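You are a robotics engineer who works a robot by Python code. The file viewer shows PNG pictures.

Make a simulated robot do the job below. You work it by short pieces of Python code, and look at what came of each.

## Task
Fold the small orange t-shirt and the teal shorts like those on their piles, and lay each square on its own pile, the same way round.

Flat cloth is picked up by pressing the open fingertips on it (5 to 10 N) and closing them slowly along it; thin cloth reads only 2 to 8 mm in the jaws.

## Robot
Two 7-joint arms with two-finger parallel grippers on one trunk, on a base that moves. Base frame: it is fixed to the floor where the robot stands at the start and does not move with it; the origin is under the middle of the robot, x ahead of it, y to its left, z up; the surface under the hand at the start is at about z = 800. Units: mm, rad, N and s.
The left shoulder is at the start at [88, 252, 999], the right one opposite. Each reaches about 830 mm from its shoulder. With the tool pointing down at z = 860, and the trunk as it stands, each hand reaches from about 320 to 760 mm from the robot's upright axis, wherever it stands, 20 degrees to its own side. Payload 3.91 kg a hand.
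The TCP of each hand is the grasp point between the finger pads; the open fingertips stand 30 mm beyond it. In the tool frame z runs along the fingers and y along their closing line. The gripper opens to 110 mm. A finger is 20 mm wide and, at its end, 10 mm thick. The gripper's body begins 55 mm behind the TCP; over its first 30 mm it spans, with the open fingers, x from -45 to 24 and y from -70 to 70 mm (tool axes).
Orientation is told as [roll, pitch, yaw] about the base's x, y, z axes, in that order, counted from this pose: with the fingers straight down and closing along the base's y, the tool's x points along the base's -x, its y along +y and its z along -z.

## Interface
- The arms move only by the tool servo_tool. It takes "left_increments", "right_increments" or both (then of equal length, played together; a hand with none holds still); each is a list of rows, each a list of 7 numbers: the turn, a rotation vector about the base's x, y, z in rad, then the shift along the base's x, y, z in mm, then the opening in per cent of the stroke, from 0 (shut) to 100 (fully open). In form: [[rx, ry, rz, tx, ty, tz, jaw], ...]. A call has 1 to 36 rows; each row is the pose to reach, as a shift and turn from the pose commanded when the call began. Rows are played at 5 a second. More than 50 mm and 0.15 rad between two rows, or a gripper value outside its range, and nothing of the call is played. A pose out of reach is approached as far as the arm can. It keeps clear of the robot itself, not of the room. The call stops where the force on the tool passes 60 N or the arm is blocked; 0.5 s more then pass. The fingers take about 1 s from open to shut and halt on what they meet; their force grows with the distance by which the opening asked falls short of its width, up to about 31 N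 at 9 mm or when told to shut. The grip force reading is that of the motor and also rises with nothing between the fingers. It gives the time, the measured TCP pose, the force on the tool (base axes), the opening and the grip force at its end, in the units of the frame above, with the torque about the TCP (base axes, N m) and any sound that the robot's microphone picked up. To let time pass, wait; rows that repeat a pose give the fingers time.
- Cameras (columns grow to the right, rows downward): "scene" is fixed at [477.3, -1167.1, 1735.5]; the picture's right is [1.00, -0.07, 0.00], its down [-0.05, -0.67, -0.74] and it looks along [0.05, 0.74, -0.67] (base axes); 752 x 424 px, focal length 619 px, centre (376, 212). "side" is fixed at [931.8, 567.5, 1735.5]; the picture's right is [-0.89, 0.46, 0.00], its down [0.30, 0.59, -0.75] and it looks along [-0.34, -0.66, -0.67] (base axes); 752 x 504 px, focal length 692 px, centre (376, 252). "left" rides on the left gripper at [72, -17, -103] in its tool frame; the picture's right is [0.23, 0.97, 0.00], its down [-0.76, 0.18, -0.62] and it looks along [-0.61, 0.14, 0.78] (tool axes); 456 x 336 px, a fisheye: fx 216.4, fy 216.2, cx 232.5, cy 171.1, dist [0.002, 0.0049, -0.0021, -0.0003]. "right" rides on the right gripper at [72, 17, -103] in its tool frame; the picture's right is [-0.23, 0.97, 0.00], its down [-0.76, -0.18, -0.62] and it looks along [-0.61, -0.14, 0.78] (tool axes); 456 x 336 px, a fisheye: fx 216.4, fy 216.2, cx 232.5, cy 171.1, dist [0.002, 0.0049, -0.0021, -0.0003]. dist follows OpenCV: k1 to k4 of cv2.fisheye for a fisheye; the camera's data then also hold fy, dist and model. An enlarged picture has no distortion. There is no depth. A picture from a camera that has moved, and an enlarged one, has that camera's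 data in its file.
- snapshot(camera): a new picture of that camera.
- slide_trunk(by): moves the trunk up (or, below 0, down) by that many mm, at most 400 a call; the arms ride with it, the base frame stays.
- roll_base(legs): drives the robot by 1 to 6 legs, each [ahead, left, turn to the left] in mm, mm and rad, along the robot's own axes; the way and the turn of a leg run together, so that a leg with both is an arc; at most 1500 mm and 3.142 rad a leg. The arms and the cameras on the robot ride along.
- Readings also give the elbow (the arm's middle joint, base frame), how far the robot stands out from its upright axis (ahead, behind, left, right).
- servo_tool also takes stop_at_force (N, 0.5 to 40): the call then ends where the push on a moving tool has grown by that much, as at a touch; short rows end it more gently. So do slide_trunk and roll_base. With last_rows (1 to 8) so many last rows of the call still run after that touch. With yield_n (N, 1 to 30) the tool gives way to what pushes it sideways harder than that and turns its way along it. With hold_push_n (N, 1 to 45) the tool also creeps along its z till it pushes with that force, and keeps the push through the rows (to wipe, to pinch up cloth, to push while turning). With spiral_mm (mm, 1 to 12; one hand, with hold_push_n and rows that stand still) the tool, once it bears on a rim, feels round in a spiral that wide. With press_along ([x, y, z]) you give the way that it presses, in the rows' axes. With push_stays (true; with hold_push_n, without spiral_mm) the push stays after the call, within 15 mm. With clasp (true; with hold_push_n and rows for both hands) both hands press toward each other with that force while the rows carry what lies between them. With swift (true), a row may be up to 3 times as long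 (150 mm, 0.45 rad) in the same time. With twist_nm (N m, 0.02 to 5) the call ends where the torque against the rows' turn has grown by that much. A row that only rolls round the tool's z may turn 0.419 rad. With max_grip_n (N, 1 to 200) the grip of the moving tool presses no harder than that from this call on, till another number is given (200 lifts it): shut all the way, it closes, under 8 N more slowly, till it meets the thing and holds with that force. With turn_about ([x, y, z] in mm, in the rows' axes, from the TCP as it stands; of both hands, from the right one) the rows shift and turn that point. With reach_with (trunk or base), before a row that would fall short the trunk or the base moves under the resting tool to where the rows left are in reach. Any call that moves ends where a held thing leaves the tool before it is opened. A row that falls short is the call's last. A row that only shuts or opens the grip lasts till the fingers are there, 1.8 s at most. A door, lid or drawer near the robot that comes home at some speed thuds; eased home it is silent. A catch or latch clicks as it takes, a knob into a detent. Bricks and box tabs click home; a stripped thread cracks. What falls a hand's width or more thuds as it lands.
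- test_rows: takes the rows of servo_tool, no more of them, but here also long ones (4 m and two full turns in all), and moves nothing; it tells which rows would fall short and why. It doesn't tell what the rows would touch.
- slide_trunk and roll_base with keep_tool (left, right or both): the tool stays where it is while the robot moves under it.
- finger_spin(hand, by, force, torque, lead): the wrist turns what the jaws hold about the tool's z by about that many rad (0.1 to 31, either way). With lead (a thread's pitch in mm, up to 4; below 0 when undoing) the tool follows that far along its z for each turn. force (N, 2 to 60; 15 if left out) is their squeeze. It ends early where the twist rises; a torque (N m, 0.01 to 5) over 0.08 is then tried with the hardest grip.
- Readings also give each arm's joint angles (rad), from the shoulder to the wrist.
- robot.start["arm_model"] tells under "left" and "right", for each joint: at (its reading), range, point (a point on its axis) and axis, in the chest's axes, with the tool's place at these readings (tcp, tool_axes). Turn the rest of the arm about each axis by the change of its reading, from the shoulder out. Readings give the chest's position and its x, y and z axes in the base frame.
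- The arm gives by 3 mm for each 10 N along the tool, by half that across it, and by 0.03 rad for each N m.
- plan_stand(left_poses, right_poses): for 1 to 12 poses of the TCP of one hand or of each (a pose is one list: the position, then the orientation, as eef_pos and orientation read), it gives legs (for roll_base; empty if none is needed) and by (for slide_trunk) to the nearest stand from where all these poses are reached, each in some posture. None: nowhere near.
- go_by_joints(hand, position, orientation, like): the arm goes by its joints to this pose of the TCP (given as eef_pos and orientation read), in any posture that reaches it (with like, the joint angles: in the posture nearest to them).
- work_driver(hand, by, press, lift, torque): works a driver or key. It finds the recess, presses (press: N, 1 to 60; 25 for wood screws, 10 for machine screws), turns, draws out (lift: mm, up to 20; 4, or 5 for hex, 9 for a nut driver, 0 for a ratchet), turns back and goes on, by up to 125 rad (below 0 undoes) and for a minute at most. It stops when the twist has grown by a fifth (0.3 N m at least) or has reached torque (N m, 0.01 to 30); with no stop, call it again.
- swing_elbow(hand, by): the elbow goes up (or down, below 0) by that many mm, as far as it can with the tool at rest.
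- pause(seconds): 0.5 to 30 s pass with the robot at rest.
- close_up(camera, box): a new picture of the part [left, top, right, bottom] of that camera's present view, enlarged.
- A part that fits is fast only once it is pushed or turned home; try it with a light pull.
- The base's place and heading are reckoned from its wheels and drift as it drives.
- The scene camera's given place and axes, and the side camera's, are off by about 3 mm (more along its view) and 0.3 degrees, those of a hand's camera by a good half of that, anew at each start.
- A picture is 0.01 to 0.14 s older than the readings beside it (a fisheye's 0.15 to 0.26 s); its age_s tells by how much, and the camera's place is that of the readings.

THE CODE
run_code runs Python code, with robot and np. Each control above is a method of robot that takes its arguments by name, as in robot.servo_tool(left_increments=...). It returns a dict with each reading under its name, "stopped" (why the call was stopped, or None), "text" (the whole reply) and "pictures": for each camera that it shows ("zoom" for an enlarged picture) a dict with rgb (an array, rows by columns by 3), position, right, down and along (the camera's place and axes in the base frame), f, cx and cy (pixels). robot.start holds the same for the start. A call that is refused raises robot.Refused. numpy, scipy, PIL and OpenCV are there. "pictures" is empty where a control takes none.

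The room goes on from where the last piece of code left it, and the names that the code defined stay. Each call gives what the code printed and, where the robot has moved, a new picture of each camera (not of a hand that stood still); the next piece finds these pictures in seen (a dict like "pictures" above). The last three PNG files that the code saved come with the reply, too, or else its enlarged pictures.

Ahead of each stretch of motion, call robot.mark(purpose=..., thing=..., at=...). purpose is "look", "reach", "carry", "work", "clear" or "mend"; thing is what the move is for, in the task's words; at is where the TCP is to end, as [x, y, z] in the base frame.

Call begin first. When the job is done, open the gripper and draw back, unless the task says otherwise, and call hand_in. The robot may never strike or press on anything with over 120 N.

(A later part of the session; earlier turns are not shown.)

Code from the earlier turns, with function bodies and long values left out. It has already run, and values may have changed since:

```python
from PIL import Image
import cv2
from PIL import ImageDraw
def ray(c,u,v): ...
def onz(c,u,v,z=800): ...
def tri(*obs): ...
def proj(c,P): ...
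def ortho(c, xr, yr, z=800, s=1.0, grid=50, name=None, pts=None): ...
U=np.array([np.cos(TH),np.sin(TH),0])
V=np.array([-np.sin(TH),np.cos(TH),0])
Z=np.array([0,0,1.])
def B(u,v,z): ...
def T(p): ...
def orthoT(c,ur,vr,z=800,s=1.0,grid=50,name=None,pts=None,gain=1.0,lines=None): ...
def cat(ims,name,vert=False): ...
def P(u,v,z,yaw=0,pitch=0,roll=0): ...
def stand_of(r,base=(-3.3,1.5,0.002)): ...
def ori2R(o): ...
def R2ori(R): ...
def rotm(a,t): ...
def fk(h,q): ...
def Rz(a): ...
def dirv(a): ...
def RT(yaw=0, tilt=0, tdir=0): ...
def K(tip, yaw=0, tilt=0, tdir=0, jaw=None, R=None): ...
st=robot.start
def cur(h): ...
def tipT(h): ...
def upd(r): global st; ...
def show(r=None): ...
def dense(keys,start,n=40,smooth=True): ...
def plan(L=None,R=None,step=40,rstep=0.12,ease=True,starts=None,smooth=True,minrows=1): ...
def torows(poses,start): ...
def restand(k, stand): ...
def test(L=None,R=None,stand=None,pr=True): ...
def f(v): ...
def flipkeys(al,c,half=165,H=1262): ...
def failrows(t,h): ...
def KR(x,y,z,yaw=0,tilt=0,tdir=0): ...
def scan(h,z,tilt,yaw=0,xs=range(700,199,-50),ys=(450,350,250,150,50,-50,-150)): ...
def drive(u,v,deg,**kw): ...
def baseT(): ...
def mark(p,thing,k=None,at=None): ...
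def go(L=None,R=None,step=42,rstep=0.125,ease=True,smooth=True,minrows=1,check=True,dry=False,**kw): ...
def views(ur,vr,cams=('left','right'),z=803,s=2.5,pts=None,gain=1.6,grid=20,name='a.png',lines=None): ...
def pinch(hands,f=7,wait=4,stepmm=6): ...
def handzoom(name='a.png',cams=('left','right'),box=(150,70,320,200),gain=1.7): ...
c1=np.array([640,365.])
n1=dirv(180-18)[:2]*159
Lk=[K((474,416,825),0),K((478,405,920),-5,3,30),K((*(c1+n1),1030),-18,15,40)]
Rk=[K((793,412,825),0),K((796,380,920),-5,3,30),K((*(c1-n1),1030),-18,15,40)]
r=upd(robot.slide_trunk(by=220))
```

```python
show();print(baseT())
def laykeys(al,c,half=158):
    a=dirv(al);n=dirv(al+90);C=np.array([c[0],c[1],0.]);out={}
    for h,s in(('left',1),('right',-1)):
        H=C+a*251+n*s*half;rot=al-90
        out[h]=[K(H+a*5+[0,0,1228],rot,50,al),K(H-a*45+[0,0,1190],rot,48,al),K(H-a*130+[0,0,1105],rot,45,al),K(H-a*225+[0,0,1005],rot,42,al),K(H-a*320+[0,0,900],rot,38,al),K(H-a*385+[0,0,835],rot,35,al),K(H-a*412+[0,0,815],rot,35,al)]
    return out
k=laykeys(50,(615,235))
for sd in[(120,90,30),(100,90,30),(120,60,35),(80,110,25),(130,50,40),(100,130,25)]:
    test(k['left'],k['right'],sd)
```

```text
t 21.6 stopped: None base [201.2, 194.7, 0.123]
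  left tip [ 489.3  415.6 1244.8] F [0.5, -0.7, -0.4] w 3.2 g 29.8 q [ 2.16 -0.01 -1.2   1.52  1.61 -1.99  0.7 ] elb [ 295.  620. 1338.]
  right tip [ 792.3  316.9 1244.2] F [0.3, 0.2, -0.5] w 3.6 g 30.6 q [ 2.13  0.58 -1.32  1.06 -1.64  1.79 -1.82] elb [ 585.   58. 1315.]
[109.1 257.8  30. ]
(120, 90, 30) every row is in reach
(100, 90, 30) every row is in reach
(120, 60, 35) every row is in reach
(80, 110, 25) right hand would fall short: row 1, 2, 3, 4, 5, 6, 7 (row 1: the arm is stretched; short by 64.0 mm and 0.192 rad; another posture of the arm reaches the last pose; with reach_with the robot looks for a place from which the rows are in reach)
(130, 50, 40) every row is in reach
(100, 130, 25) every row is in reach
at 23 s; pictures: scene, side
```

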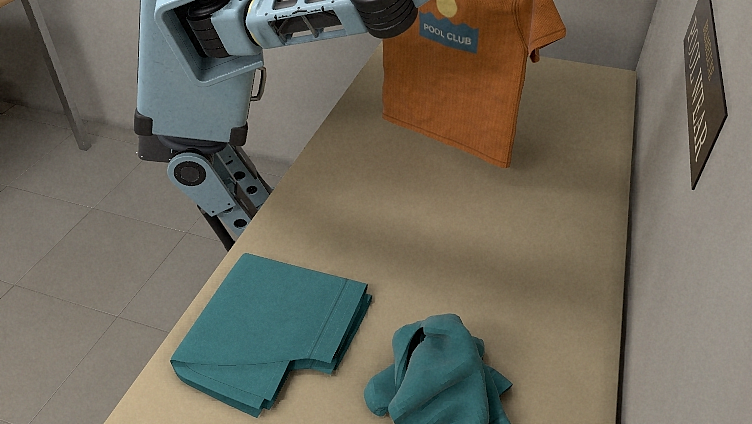

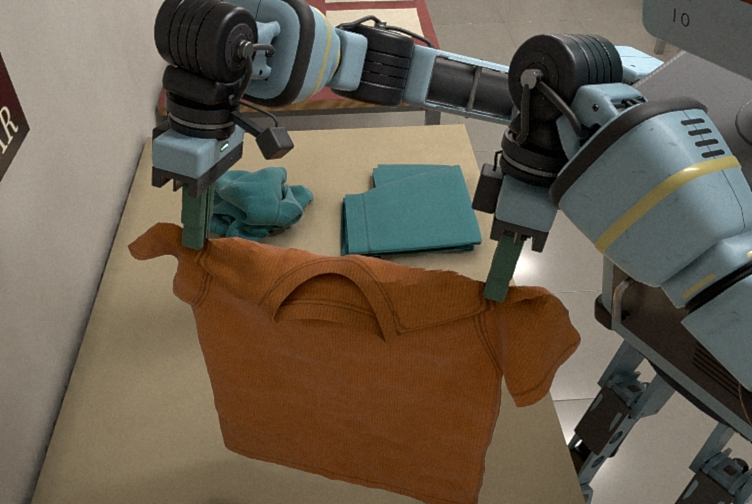

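```python
p,e=tri((seen['scene'],509,167),(seen['side'],226,447));print('hem corner',T(p),e)
mark('work','small orange t-shirt',k['left'][0])
r=drive(120,90,30);print(baseT(),r['stopped'])
k0={h:(k[h][0][0]+[0,0,16],k[h][0][1],None) for h in k}
tl,tr=tipT('left'),tipT('right');cm=(tl+tr)/2;ce=np.array([780,431,1244.]);mid=(cm+ce)/2;nm=dirv(151)*158.5
r=go([K(mid+nm,-29,32,46),k0['left']],[K(mid-nm,-29,32,46),k0['right']],step=32);show()
```

```text
hem corner [817.47565908 300.69772107 839.54722978] [1.9, 1.9]
[117.   85.1  30.3] None
t 29.1 stopped: None base [140.9, 32.4, 0.127]
  left tip [ 658.3  533.2 1244.3] F [-0.1, -0.4, 0.0] w 3.2 g 30.0 q [ 2.24  0.21 -1.72  1.19  1.11 -1.43 -0.23] elb [ 263.  509. 1349.]
  right tip [ 900.3  330.3 1243.2] F [0.2, 0.7, -1.1] w 3.6 g 31.5 q [ 2.    0.27 -1.23  0.62 -1.8   1.04 -1.57] elb [ 582.   -2. 1287.]
at 29 s; pictures: scene, right, left, side
```

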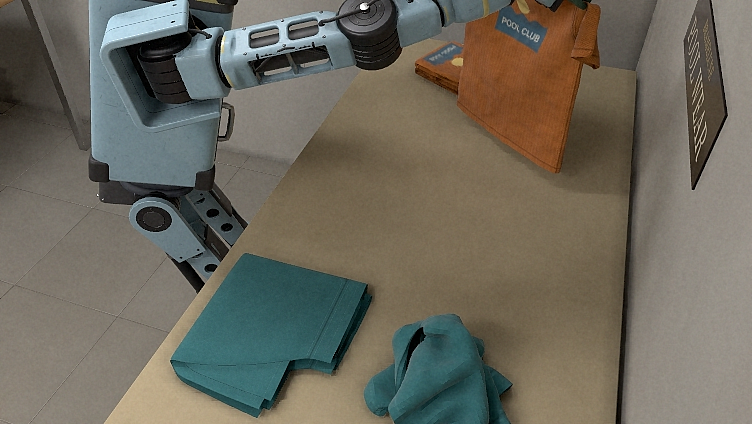

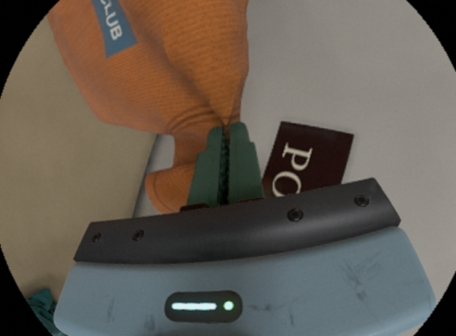

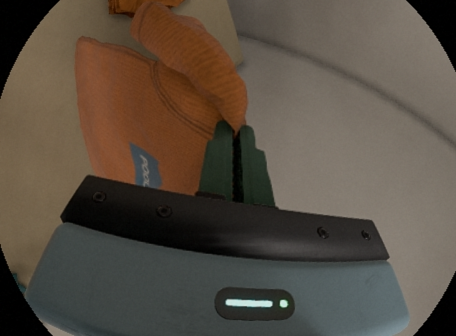

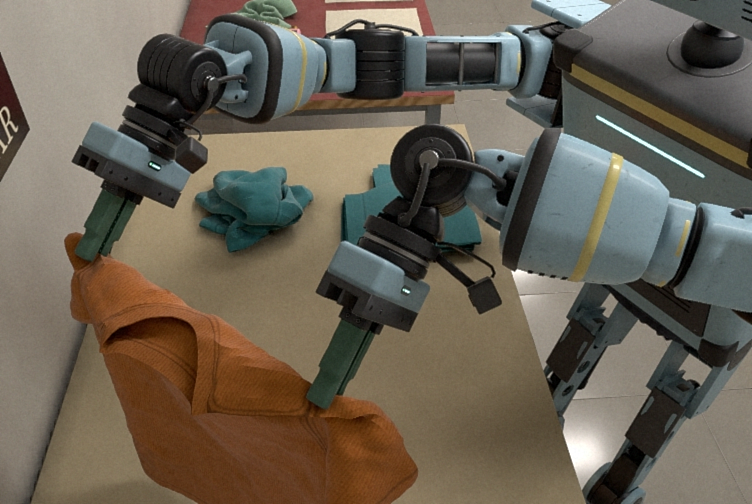

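```python
al=50;a=dirv(al);n=dirv(al+90);H0=np.array([776,427,0.])
def lk(d,z,tilt,half=158.5): return [K(H0-a*d+n*s*half+[0,0,z],al-90,tilt,al) for s in(1,-1)]
ks=[lk(10,1213,50),lk(48,1178,48),lk(130,1098,45),lk(225,1003,42),lk(300,930,40)]
mark('work','small orange t-shirt',lk(412,815,35)[0])
r=go([x[0] for x in ks],[x[1] for x in ks],step=32);show()
```

```text
t 33.9 stopped: None base [140.9, 32.4, 0.127]
  left tip [461.6 299.1 929.2] F [0.8, -0.4, -0.1] w 3.2 g 29.9 q [ 1.83  0.03 -1.96  2.    0.9  -1.73  0.83] elb [ 314.  474. 1208.]
  right tip [703.7  95.3 931. ] F [0.0, 0.8, -0.8] w 3.6 g 30.8 q [ 1.35  1.21 -1.4   2.08 -2.34  0.83 -0.8 ] elb [ 540. -307. 1160.]
at 34 s; pictures: scene, right, left, side
```

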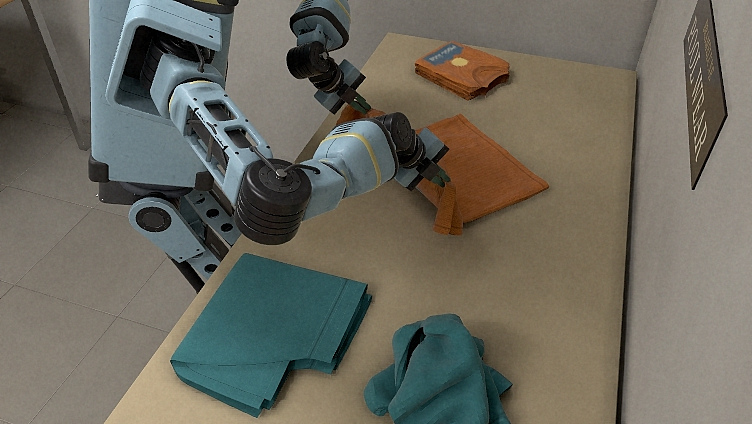

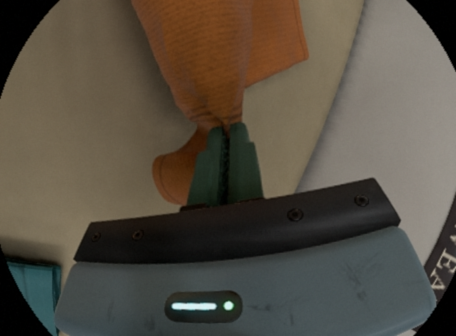

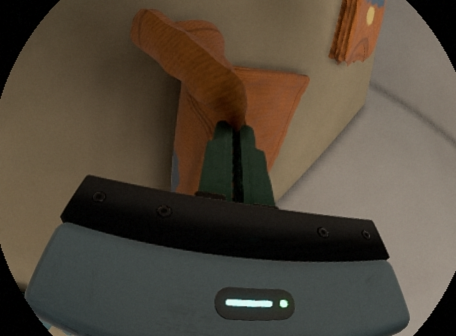

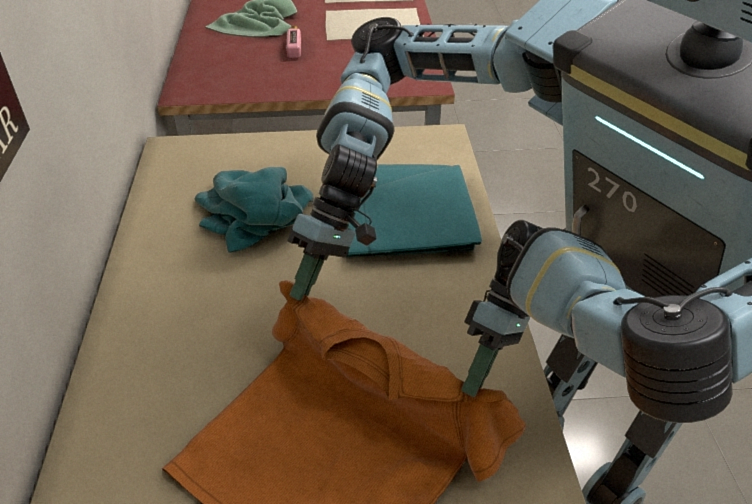

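```python
def zoom(c,box,name=None,gain=1.3):
    z=robot.close_up(camera=c,box=list(box))['pictures']['zoom']
    if name: Image.fromarray(np.clip(z['rgb']*gain,0,255).astype(np.uint8)).save(name)
    return z
z1=zoom('scene',(380,140,560,250),'a.png');z2=zoom('side',(240,260,560,490),'b.png')
cat([np.clip(zoom('left',(110,0,290,140))['rgb']*1.7,0,255).astype(np.uint8),np.clip(zoom('right',(120,70,300,220))['rgb']*1.5,0,255).astype(np.uint8)],'c.png')
```

```text
at 35 s; pictures: a.png, b.png, c.png
```

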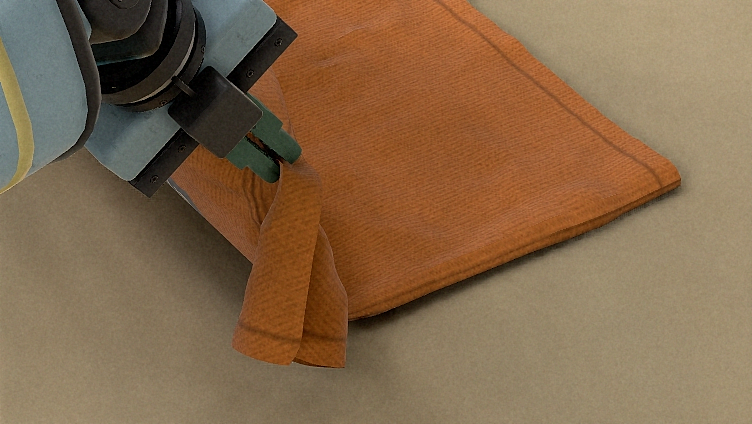

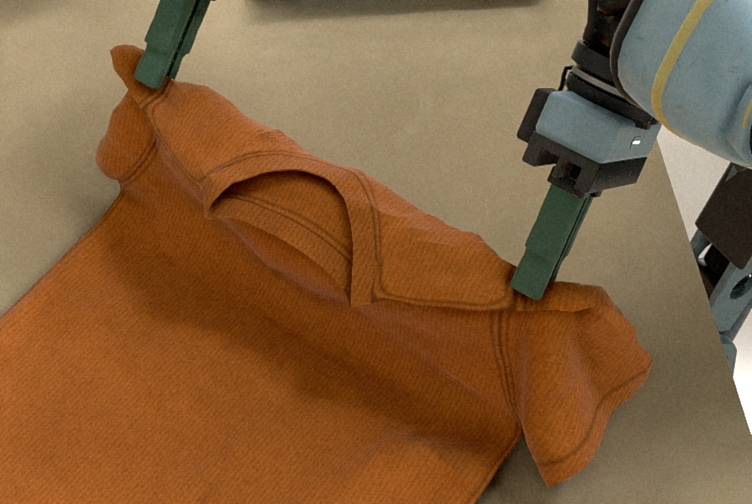

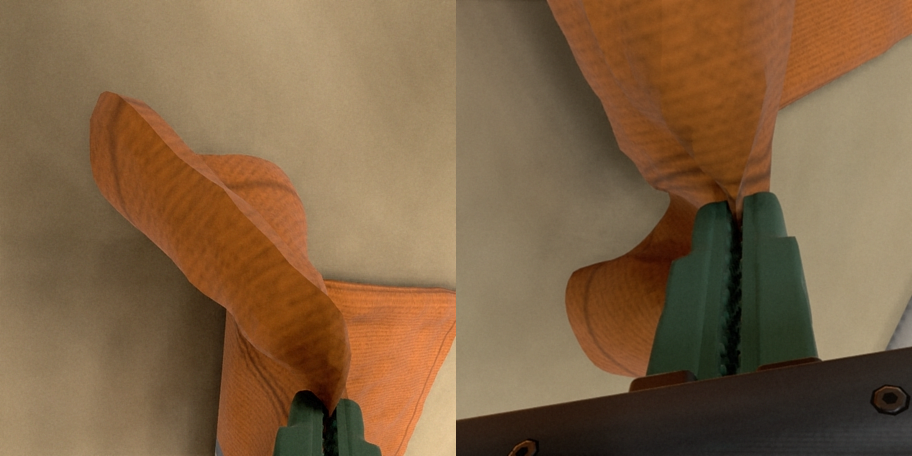

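```python
ks=[lk(345,892,40),lk(388,850,40),lk(415,822,40),lk(424,814,40)]
r=go([x[0] for x in ks],[x[1] for x in ks],step=22);show()
z1=zoom('scene',(330,130,560,290),'a.png');z2=zoom('side',(240,270,560,500),'b.png')
```

```text
t 37.1 stopped: None base [140.9, 32.4, 0.127]
  left tip [381.8 203.8 814.5] F [0.7, -0.8, 0.2] w 3.2 g 29.6 q [ 1.5  -0.25 -2.17  1.87  0.76 -1.84  1.09] elb [ 324.  378. 1104.]
  right tip [6.260e+02 2.000e-01 8.143e+02] F [0.3, 1.1, -0.8] w 3.6 g 30.6 q [ 0.54  1.35 -1.02  2.16 -2.86  0.59 -0.58] elb [ 472. -369. 1135.]
at 38 s; pictures: scene, right, left, side, a.png, b.png
```

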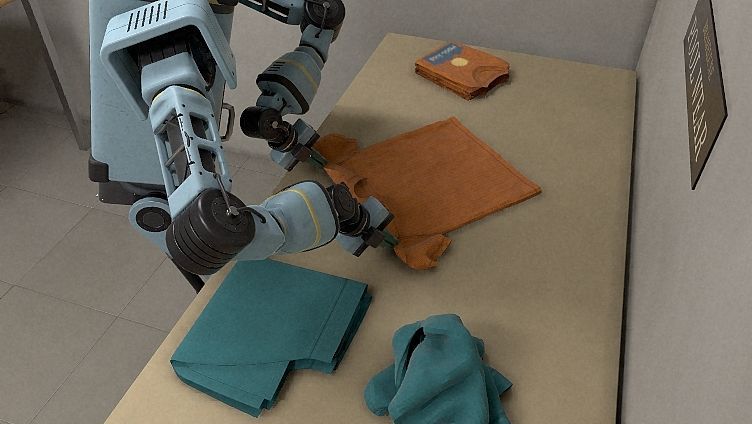

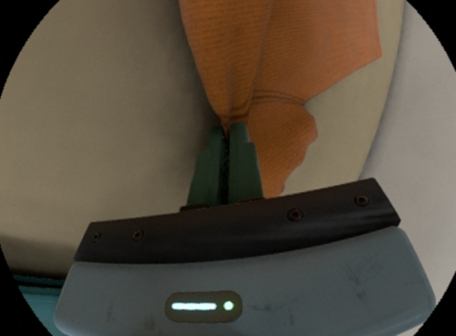

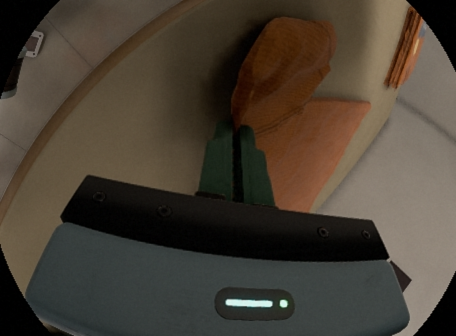

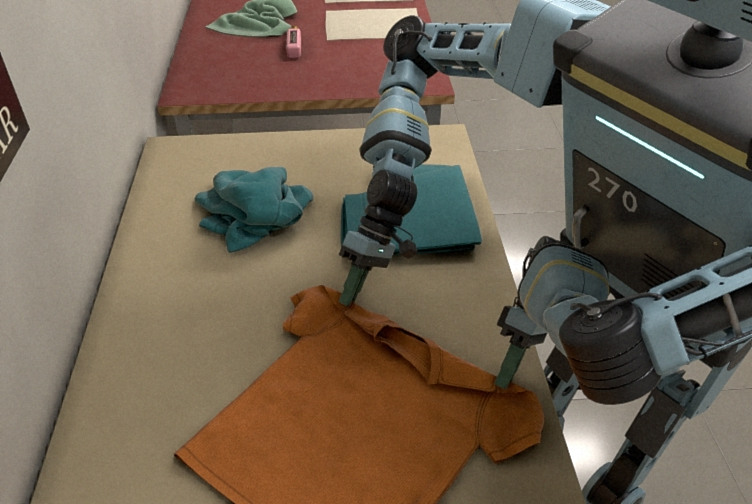

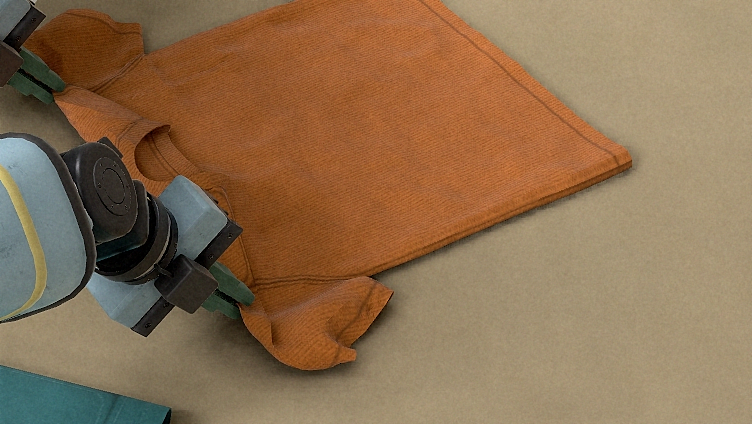

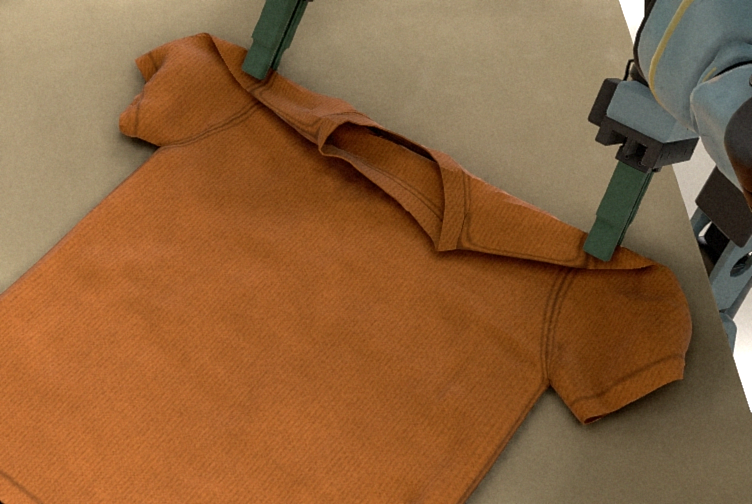

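```python
def wj(k,j): return (k[0],k[1],j)
mark('clear','small orange t-shirt',lk(480,890,25)[0])
r=go([wj(lk(426,821,40)[0],32)],[wj(lk(426,821,40)[1],32)],minrows=2)
ks=[lk(455,838,40),lk(475,900,25)]
r=go([wj(x[0],40) for x in ks],[wj(x[1],40) for x in ks],step=30);show()
z1=zoom('scene',(300,110,560,290),'a.png');z2=zoom('side',(160,260,560,504),'b.png')
```

```text
t 40.2 stopped: None base [140.8, 32.4, 0.127]
  left tip [349.5 165.2 899.6] F [0.2, -0.2, 0.3] w 40.3 g 0.0 q [ 1.66 -0.21 -1.9   2.09  1.07 -1.81  1.12] elb [ 336.  394. 1155.]
  right tip [591.9 -38.6 899.8] F [0.0, 0.3, -0.4] w 40.3 g 0.0 q [ 0.42  1.59 -0.66  2.41 -2.26  0.86 -0.85] elb [ 466. -389. 1215.]
at 40 s; pictures: scene, right, left, side, a.png, b.png
```

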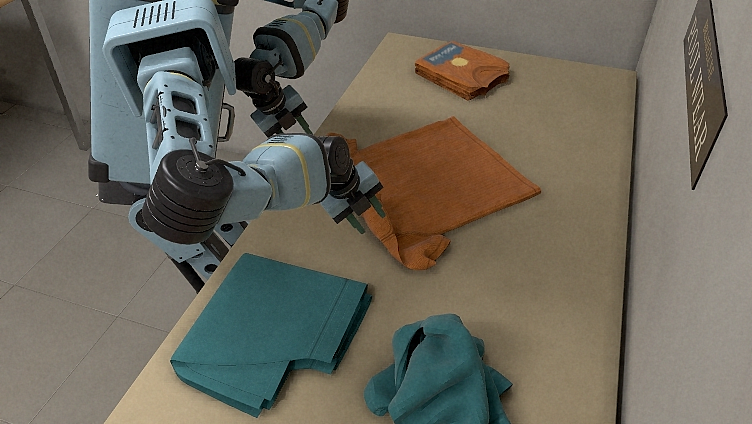

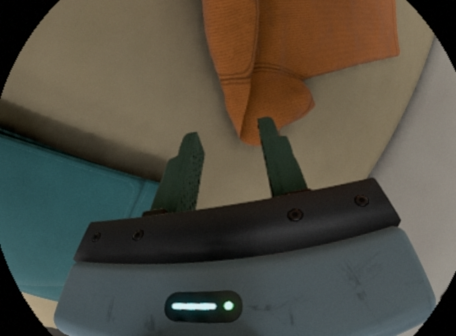

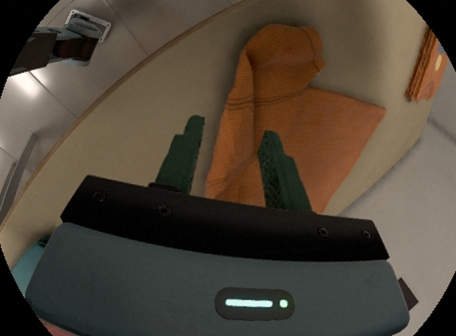

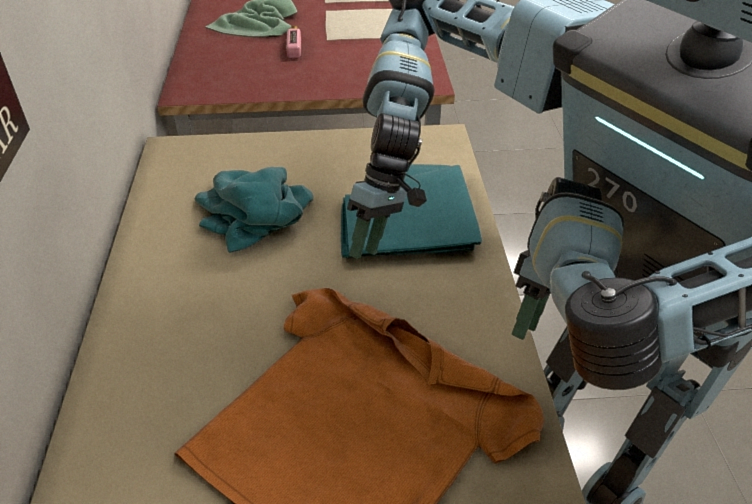

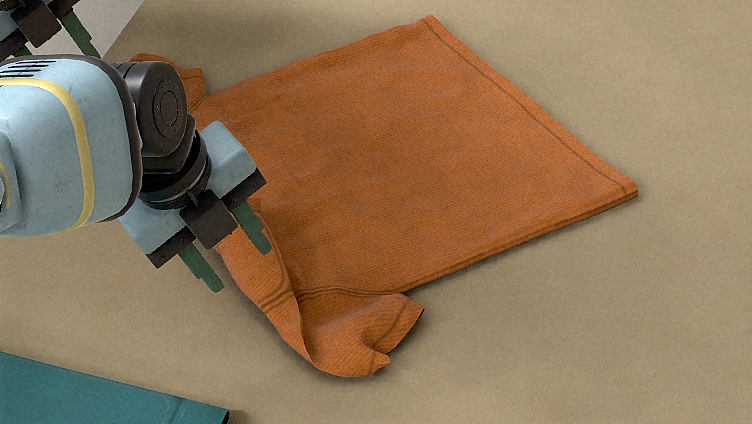

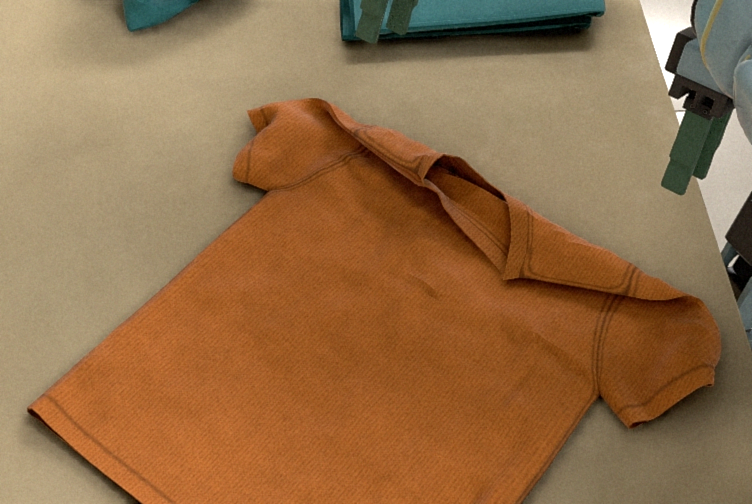

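```python
def SC(p): q=T(p);return np.round([-(q-H0)[:2]@a[:2],(q-H0)[:2]@n[:2],q[2]],1)
p,e=tri((z1,296,291),(z2,366,146));print('far seam top',SC(p),e)
p,e=tri((seen['left'],253,97),(z2,626,294));print('near seam top',SC(p),e)
p,e=tri((z1,638,192),(z2,27,409));print('far hem',SC(p),e)
p,e=tri((z1,389,357),(z2,249,111));print('far sleeve tip',SC(p),e)
print('near hem',SC(onz(z1,430,15,803)))
zl=zoom('left',(190,10,390,200));zr=zoom('right',(190,0,400,160))
cat([np.clip(zl['rgb']*1.4,0,255).astype(np.uint8),np.clip(zr['rgb']*1.4,0,255).astype(np.uint8)],'a.png')
cat([orthoT(z2,(280,940),(-100,560),z=803,s=1.1,gain=1.4),orthoT(z1,(280,940),(-100,560),z=803,s=1.1,gain=1.4)],'b.png')
```

```text
far seam top [ 407.9 -139.   815.6] [8.3, 8.3]
near seam top [407.5 155.1 814.6] [1.5, 1.5]
far hem [  30.1 -189.8  802.3] [1.3, 1.3]
far sleeve tip [ 381.  -256.6  818.2] [2.4, 2.4]
near hem [ 17.8 170.5 803. ]
at 40 s; pictures: a.png, b.png
```

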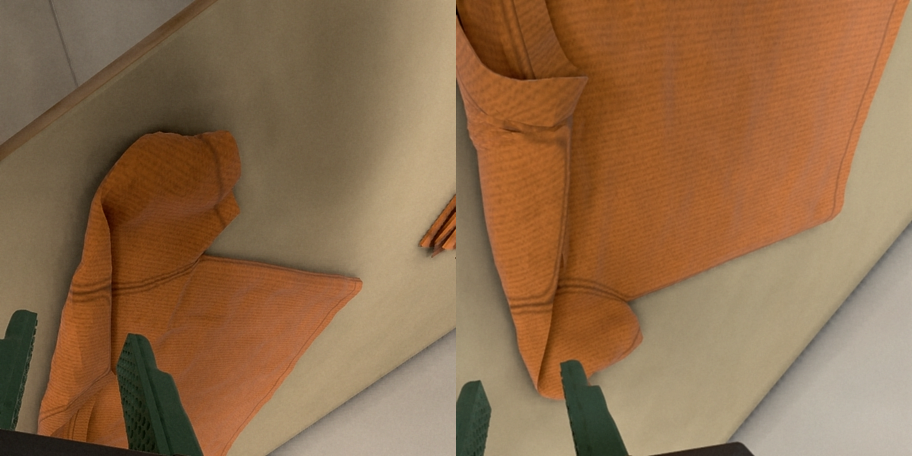

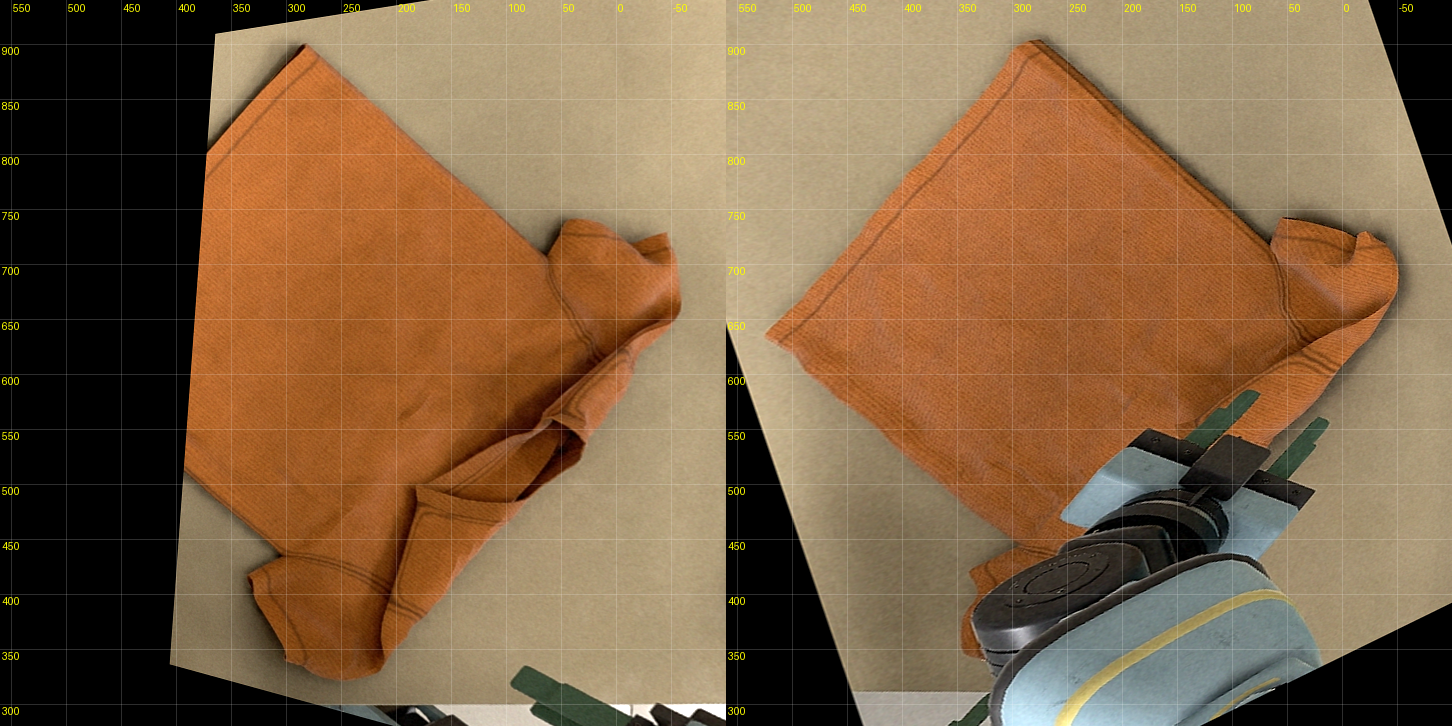

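```python
def bk(d,z,tilt,half,j=None,off=-5): return [K(H0-a*d+n*(s*half+off)+[0,0,z],al-90,tilt,al,jaw=j) for s in(1,-1)]
ks=[bk(395,885,5,125,20),bk(350,835,-8,103,0),bk(352,810,-12,102,0),bk(385,808.5,-12,102),bk(450,808.5,-12,106),bk(505,811,-12,118),bk(520,850,-8,130)]
mark('mend','small orange t-shirt',ks[-2][0])
r=go([x[0] for x in ks],[x[1] for x in ks],step=22);show()
z1=zoom('scene',(300,110,560,290),'a.png');z2=zoom('side',(160,260,560,504),'b.png')
```

```text
t 44.5 stopped: None base [140.9, 32.4, 0.127]
  left tip [346.4 108.6 850. ] F [0.1, 0.0, 0.0] w 0.0 g 24.0 q [ 1.45 -0.05 -1.78  1.88  1.25 -1.43  0.75] elb [ 303.  433. 1094.]
  right tip [545.6 -58.9 850.7] F [0.2, 0.1, -0.1] w 0.0 g 24.2 q [ 0.76  1.21 -0.9   2.22 -1.97  1.6  -1.01] elb [ 499. -334. 1110.]
at 44 s; pictures: scene, right, left, side, a.png, b.png
```

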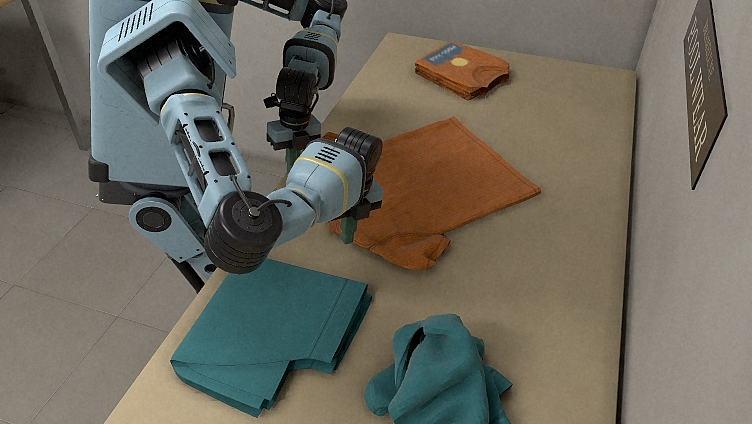

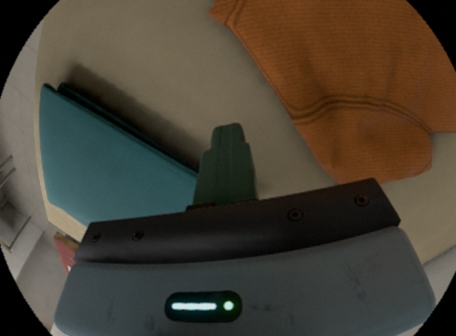

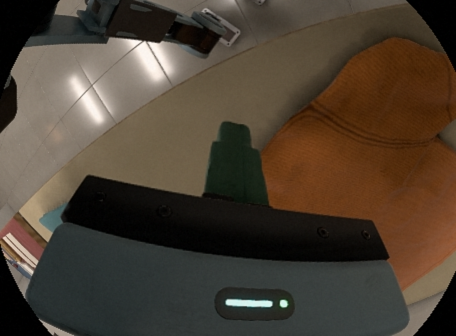

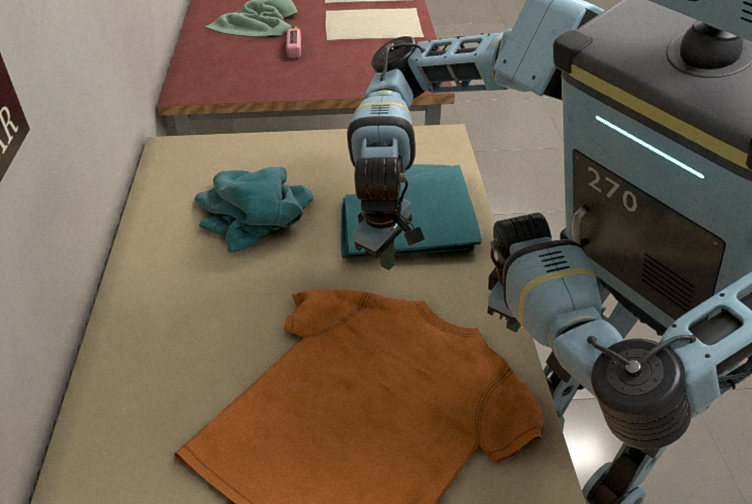

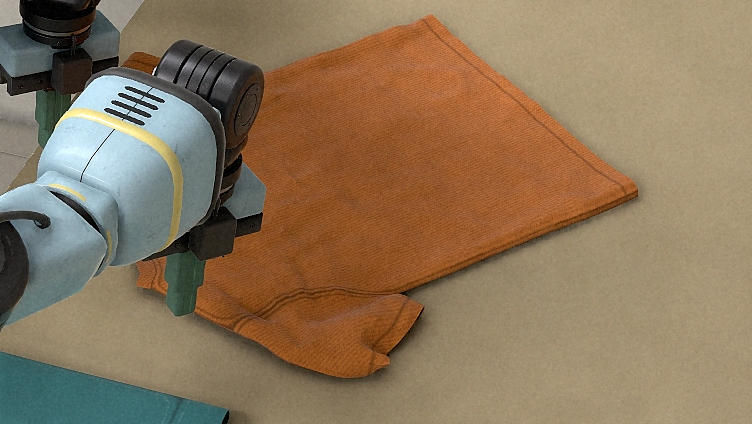

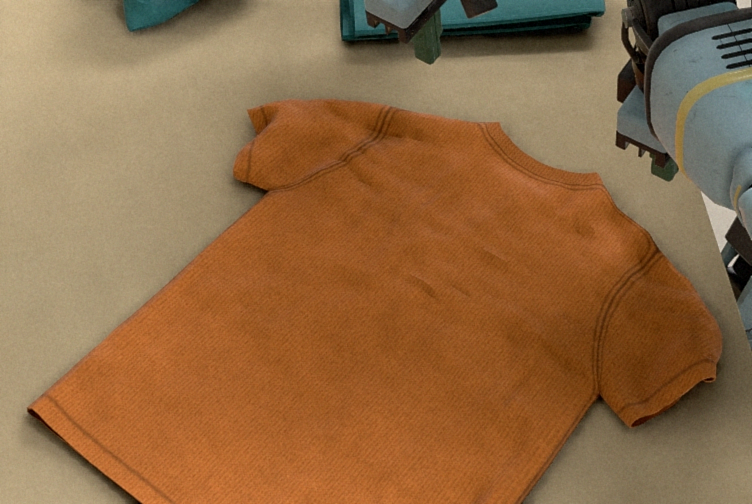

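```python
def KS(x,y,z,yaw=0,tilt=0,tdir=0,jaw=None):
    # pose given in the robot's own axes at the present stand
    b=baseT();p=np.array([b[0],b[1],0])+dirv(b[2])*x+dirv(b[2]+90)*y+[0,0,z]
    return K(p,yaw+b[2],tilt,tdir+b[2],jaw)
mark('reach','small orange t-shirt',K((885,290,803)))
r=go([KS(330,40,960,-90,0,0,20),KS(520,200,1070,-120,10,0,34)],[KS(360,-280,960,-90,0,0,20),KS(480,-190,1070,-120,10,0,34)])
r=drive(185,190,-10);print(r['stopped'])
r=upd(robot.slide_trunk(by=-120));show();print(baseT(),st['chest position'],st['chest axes'],st['trunk travel left (down, up)'])
```

```text
None
t 51.9 stopped: None base [248.4, 105.4, -0.595]
  left tip [736.4 284.9 951.8] F [-0.2, -0.4, -0.1] w 33.1 g 0.1 q [ 1.83  0.68 -1.01  1.91  1.33 -1.94 -1.01] elb [ 610.  558. 1039.]
  right tip [620.4 -88.8 951.4] F [0.0, -0.2, -0.3] w 33.1 g 0.2 q [ 1.81  0.71 -0.98  2.07 -1.76  1.96  0.17] elb [ 430. -315. 1035.]
[187.5 194.1 -11.1] [294.1, 71.8, 1105.0] [[0.7161, -0.4852, -0.5017], [0.561, 0.8278, 0.0001], [0.4153, -0.2815, 0.865]] [-359.0, 156.0]
at 52 s; pictures: scene, right, left, side
```

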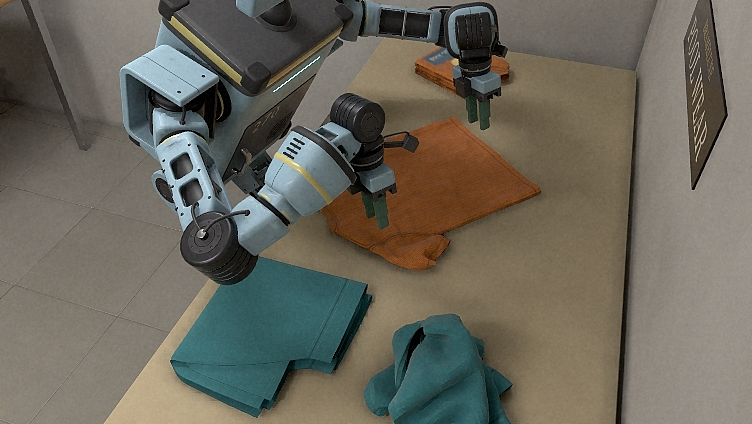

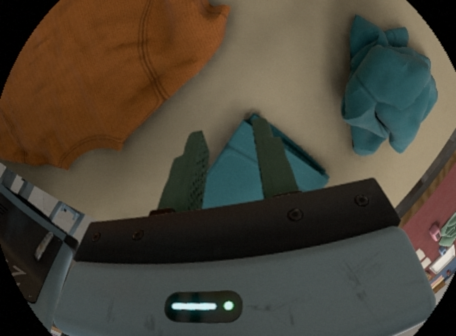

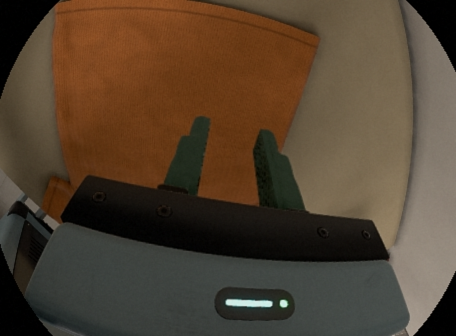

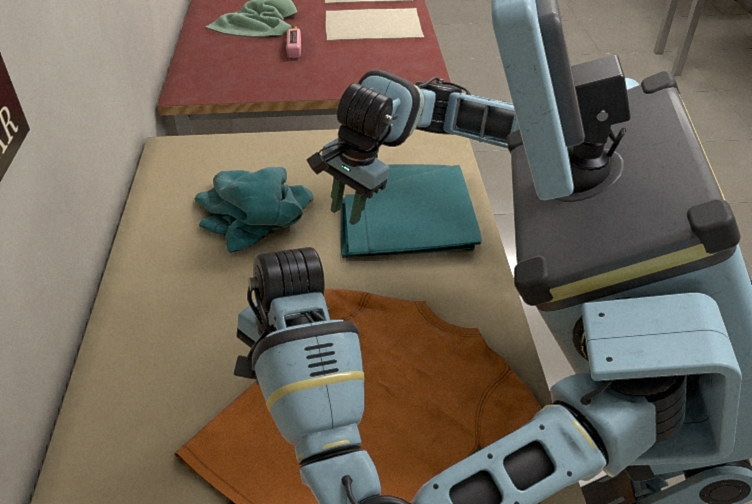

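```python
class Fr:
    def __init__(s,o,ang): s.o=np.array([o[0],o[1],0.]);s.ang=ang;s.a=dirv(ang);s.n=dirv(ang+90)
    def t(s,d,m,z): return s.o-s.a*d+s.n*m+[0,0,z]      # d back from the origin, m to the left
    def f(s,q): q=np.asarray(q,float);return np.round([-(q-s.o)@s.a,(q-s.o)@s.n,q[2]],1)
    def fb(s,p): return s.f(T(p))
    def K(s,d,m,z,yaw=0,tilt=0,tdir=0,jaw=None): return K(s.t(d,m,z),yaw+s.ang,tilt,tdir+s.ang,jaw)
def orthoF(c,F,dr,mr,z=803,s=1.0,grid=50,gain=1.4,pts=None,lines=None):
    H=int((dr[1]-dr[0])*s);W=int((mr[1]-mr[0])*s)
    D=dr[0]+(np.arange(H)+.5)/s;M=mr[1]-(np.arange(W)+.5)/s
    Q=F.o-D[:,None,None]*F.a+M[None,:,None]*F.n
    Pw=Q[...,0:1]*U+Q[...,1:2]*V+z*Z
    uv=np.nan_to_num(proj(c,Pw),nan=-10).astype(np.float32)-0.5
    im=cv2.remap(np.ascontiguousarray(c['rgb']),uv[...,0],uv[...,1],cv2.INTER_CUBIC)
    im=Image.fromarray(np.clip(im.astype(float)*gain,0,255).astype(np.uint8));d=ImageDraw.Draw(im,'RGBA')
    for x in range(int(np.ceil(dr[0]/grid)*grid),int(dr[1])+1,grid):
        r=(x-dr[0])*s;d.line([(0,r),(W,r)],fill=(255,255,255,50));d.text((2,r+1),str(x),fill=(255,255,0,255))
    for y in range(int(np.ceil(mr[0]/grid)*grid),int(mr[1])+1,grid):
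        r=(mr[1]-y)*s;d.line([(r,0),(r,H)],fill=(255,255,255,50));d.text((r+2,2),str(y),fill=(255,255,0,255))
    for p in (pts or []):
        x=(mr[1]-p[1])*s;y=(p[0]-dr[0])*s;d.ellipse([x-3,y-3,x+3,y+3],outline=(0,0,255,255))
    for l in (lines or []): d.line([((mr[1]-p[1])*s,(p[0]-dr[0])*s) for p in l],fill=(0,0,255,200))
    return im
def snap(c): return robot.snapshot(camera=c)['pictures'][c]
F=Fr(H0,50)
cat([orthoF(seen[c],F,(-30,570),(-320,320),s=1.15) for c in('left','right')],'a.png')
cat([orthoF(c,F,(-30,570),(-320,320),s=1.15) for c in(zoom('scene',(300,110,560,290)),z2)],'b.png')
zz=zoom('right',(320,0,456,170),'c.png',1.6)
```

```text
at 52 s; pictures: a.png, b.png, c.png
```

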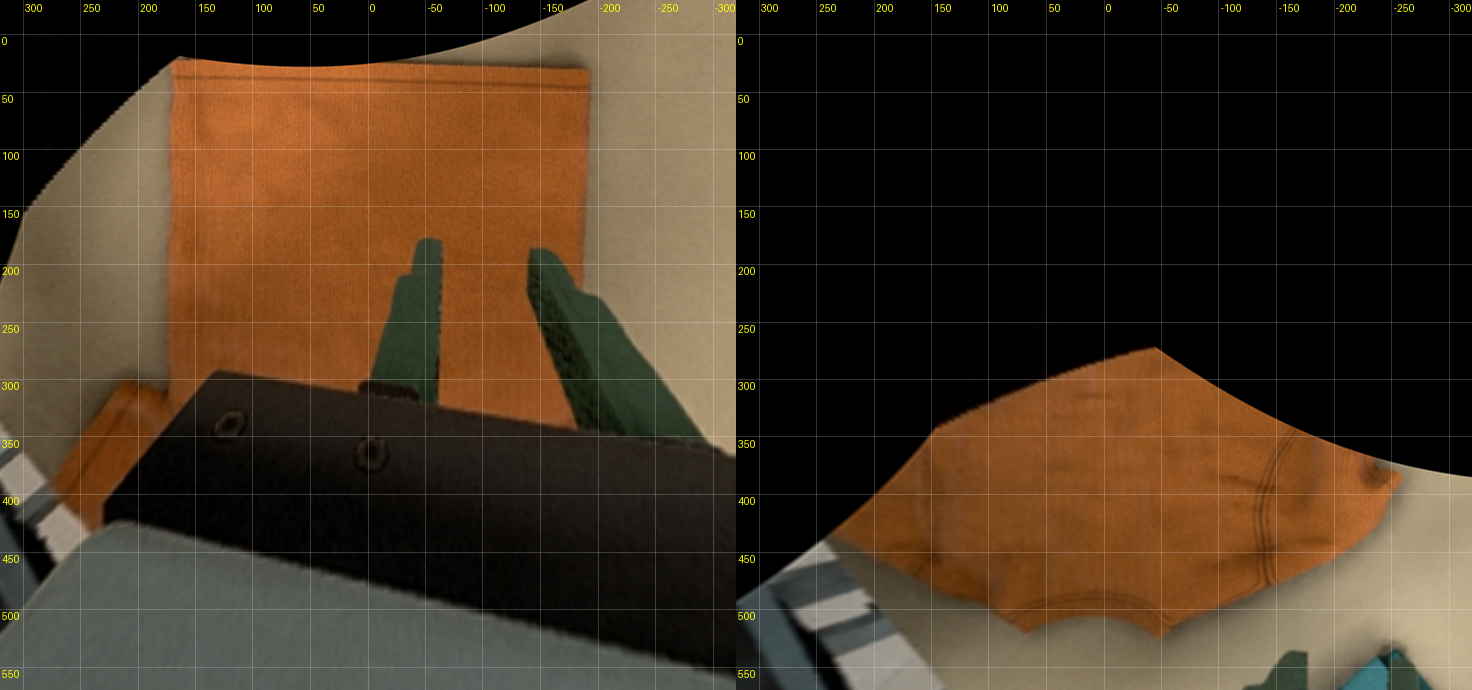

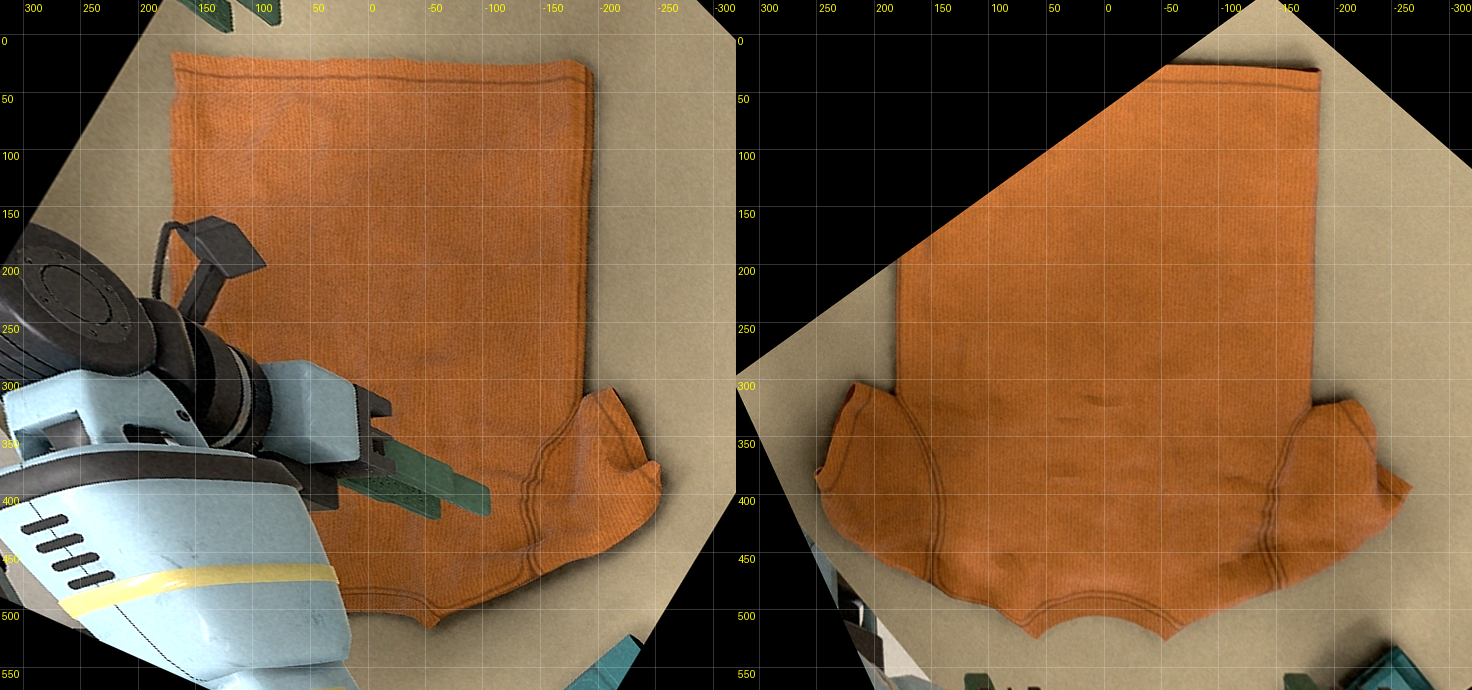

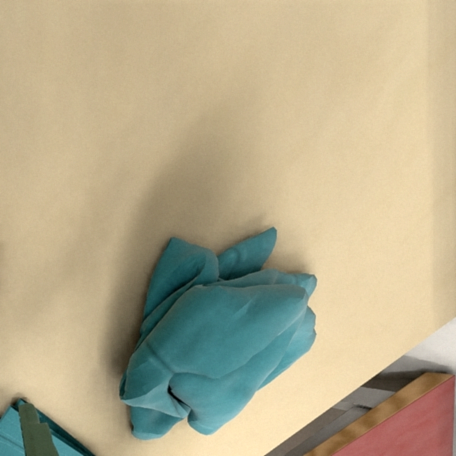

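```python
F=Fr(F.t(25,-11,0),48.3)
YW=-180
mark('reach','small orange t-shirt',F.K(20,-154,803,YW))
r=go([F.K(30,-140,890,YW),F.K(20,-154,845,YW,jaw=34)],[F.K(400,-225,905,YW),F.K(372,-232,855,YW,jaw=34)]);show()
def vw(cams,drs,mrs,z=803,s=3,pts=None,name='a.png',gain=1.6,grid=20,FF=None,lines=None):
    cat([orthoF(snap(c),FF or F,dr,mr,z=(z[i] if isinstance(z,(list,tuple)) else z),s=s,grid=grid,gain=gain,pts=pts,lines=lines) for i,(c,dr,mr) in enumerate(zip(cams,drs,mrs))],name)
def fingers(h,FF=None):
    p,R,_=cur(h);w=st[h+'_gripper_width'];return [(FF or F).fb(p+30*R[:,2]+R[:,1]*s*(w/2+e)+R[:,0]*x) for s in(1,-1) for e in(0,10) for x in(-10,10)]
vw(('left','right'),[(-60,140),(260,460)],[(-260,-60),(-320,-120)],z=(803,812),pts=fingers('left')+fingers('right'))
handzoom('b.png',box=(130,20,340,190),gain=1.5)
```

```text
t 53.8 stopped: None base [248.4, 105.4, -0.595]
  left tip [870.3 283.7 843.3] F [0.4, -0.2, 0.2] w 33.1 g 0.1 q [ 1.91  0.45 -1.3   1.09  1.34 -1.65 -1.5 ] elb [ 633.  483. 1044.]
  right tip [694.2 -31.2 853.9] F [-0.1, 0.1, 0.1] w 33.1 g 0.1 q [ 1.91  0.48 -1.37  1.62 -1.73  1.69  0.07] elb [ 485. -254. 1043.]
at 54 s; pictures: scene, right, left, side, a.png, b.png
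```

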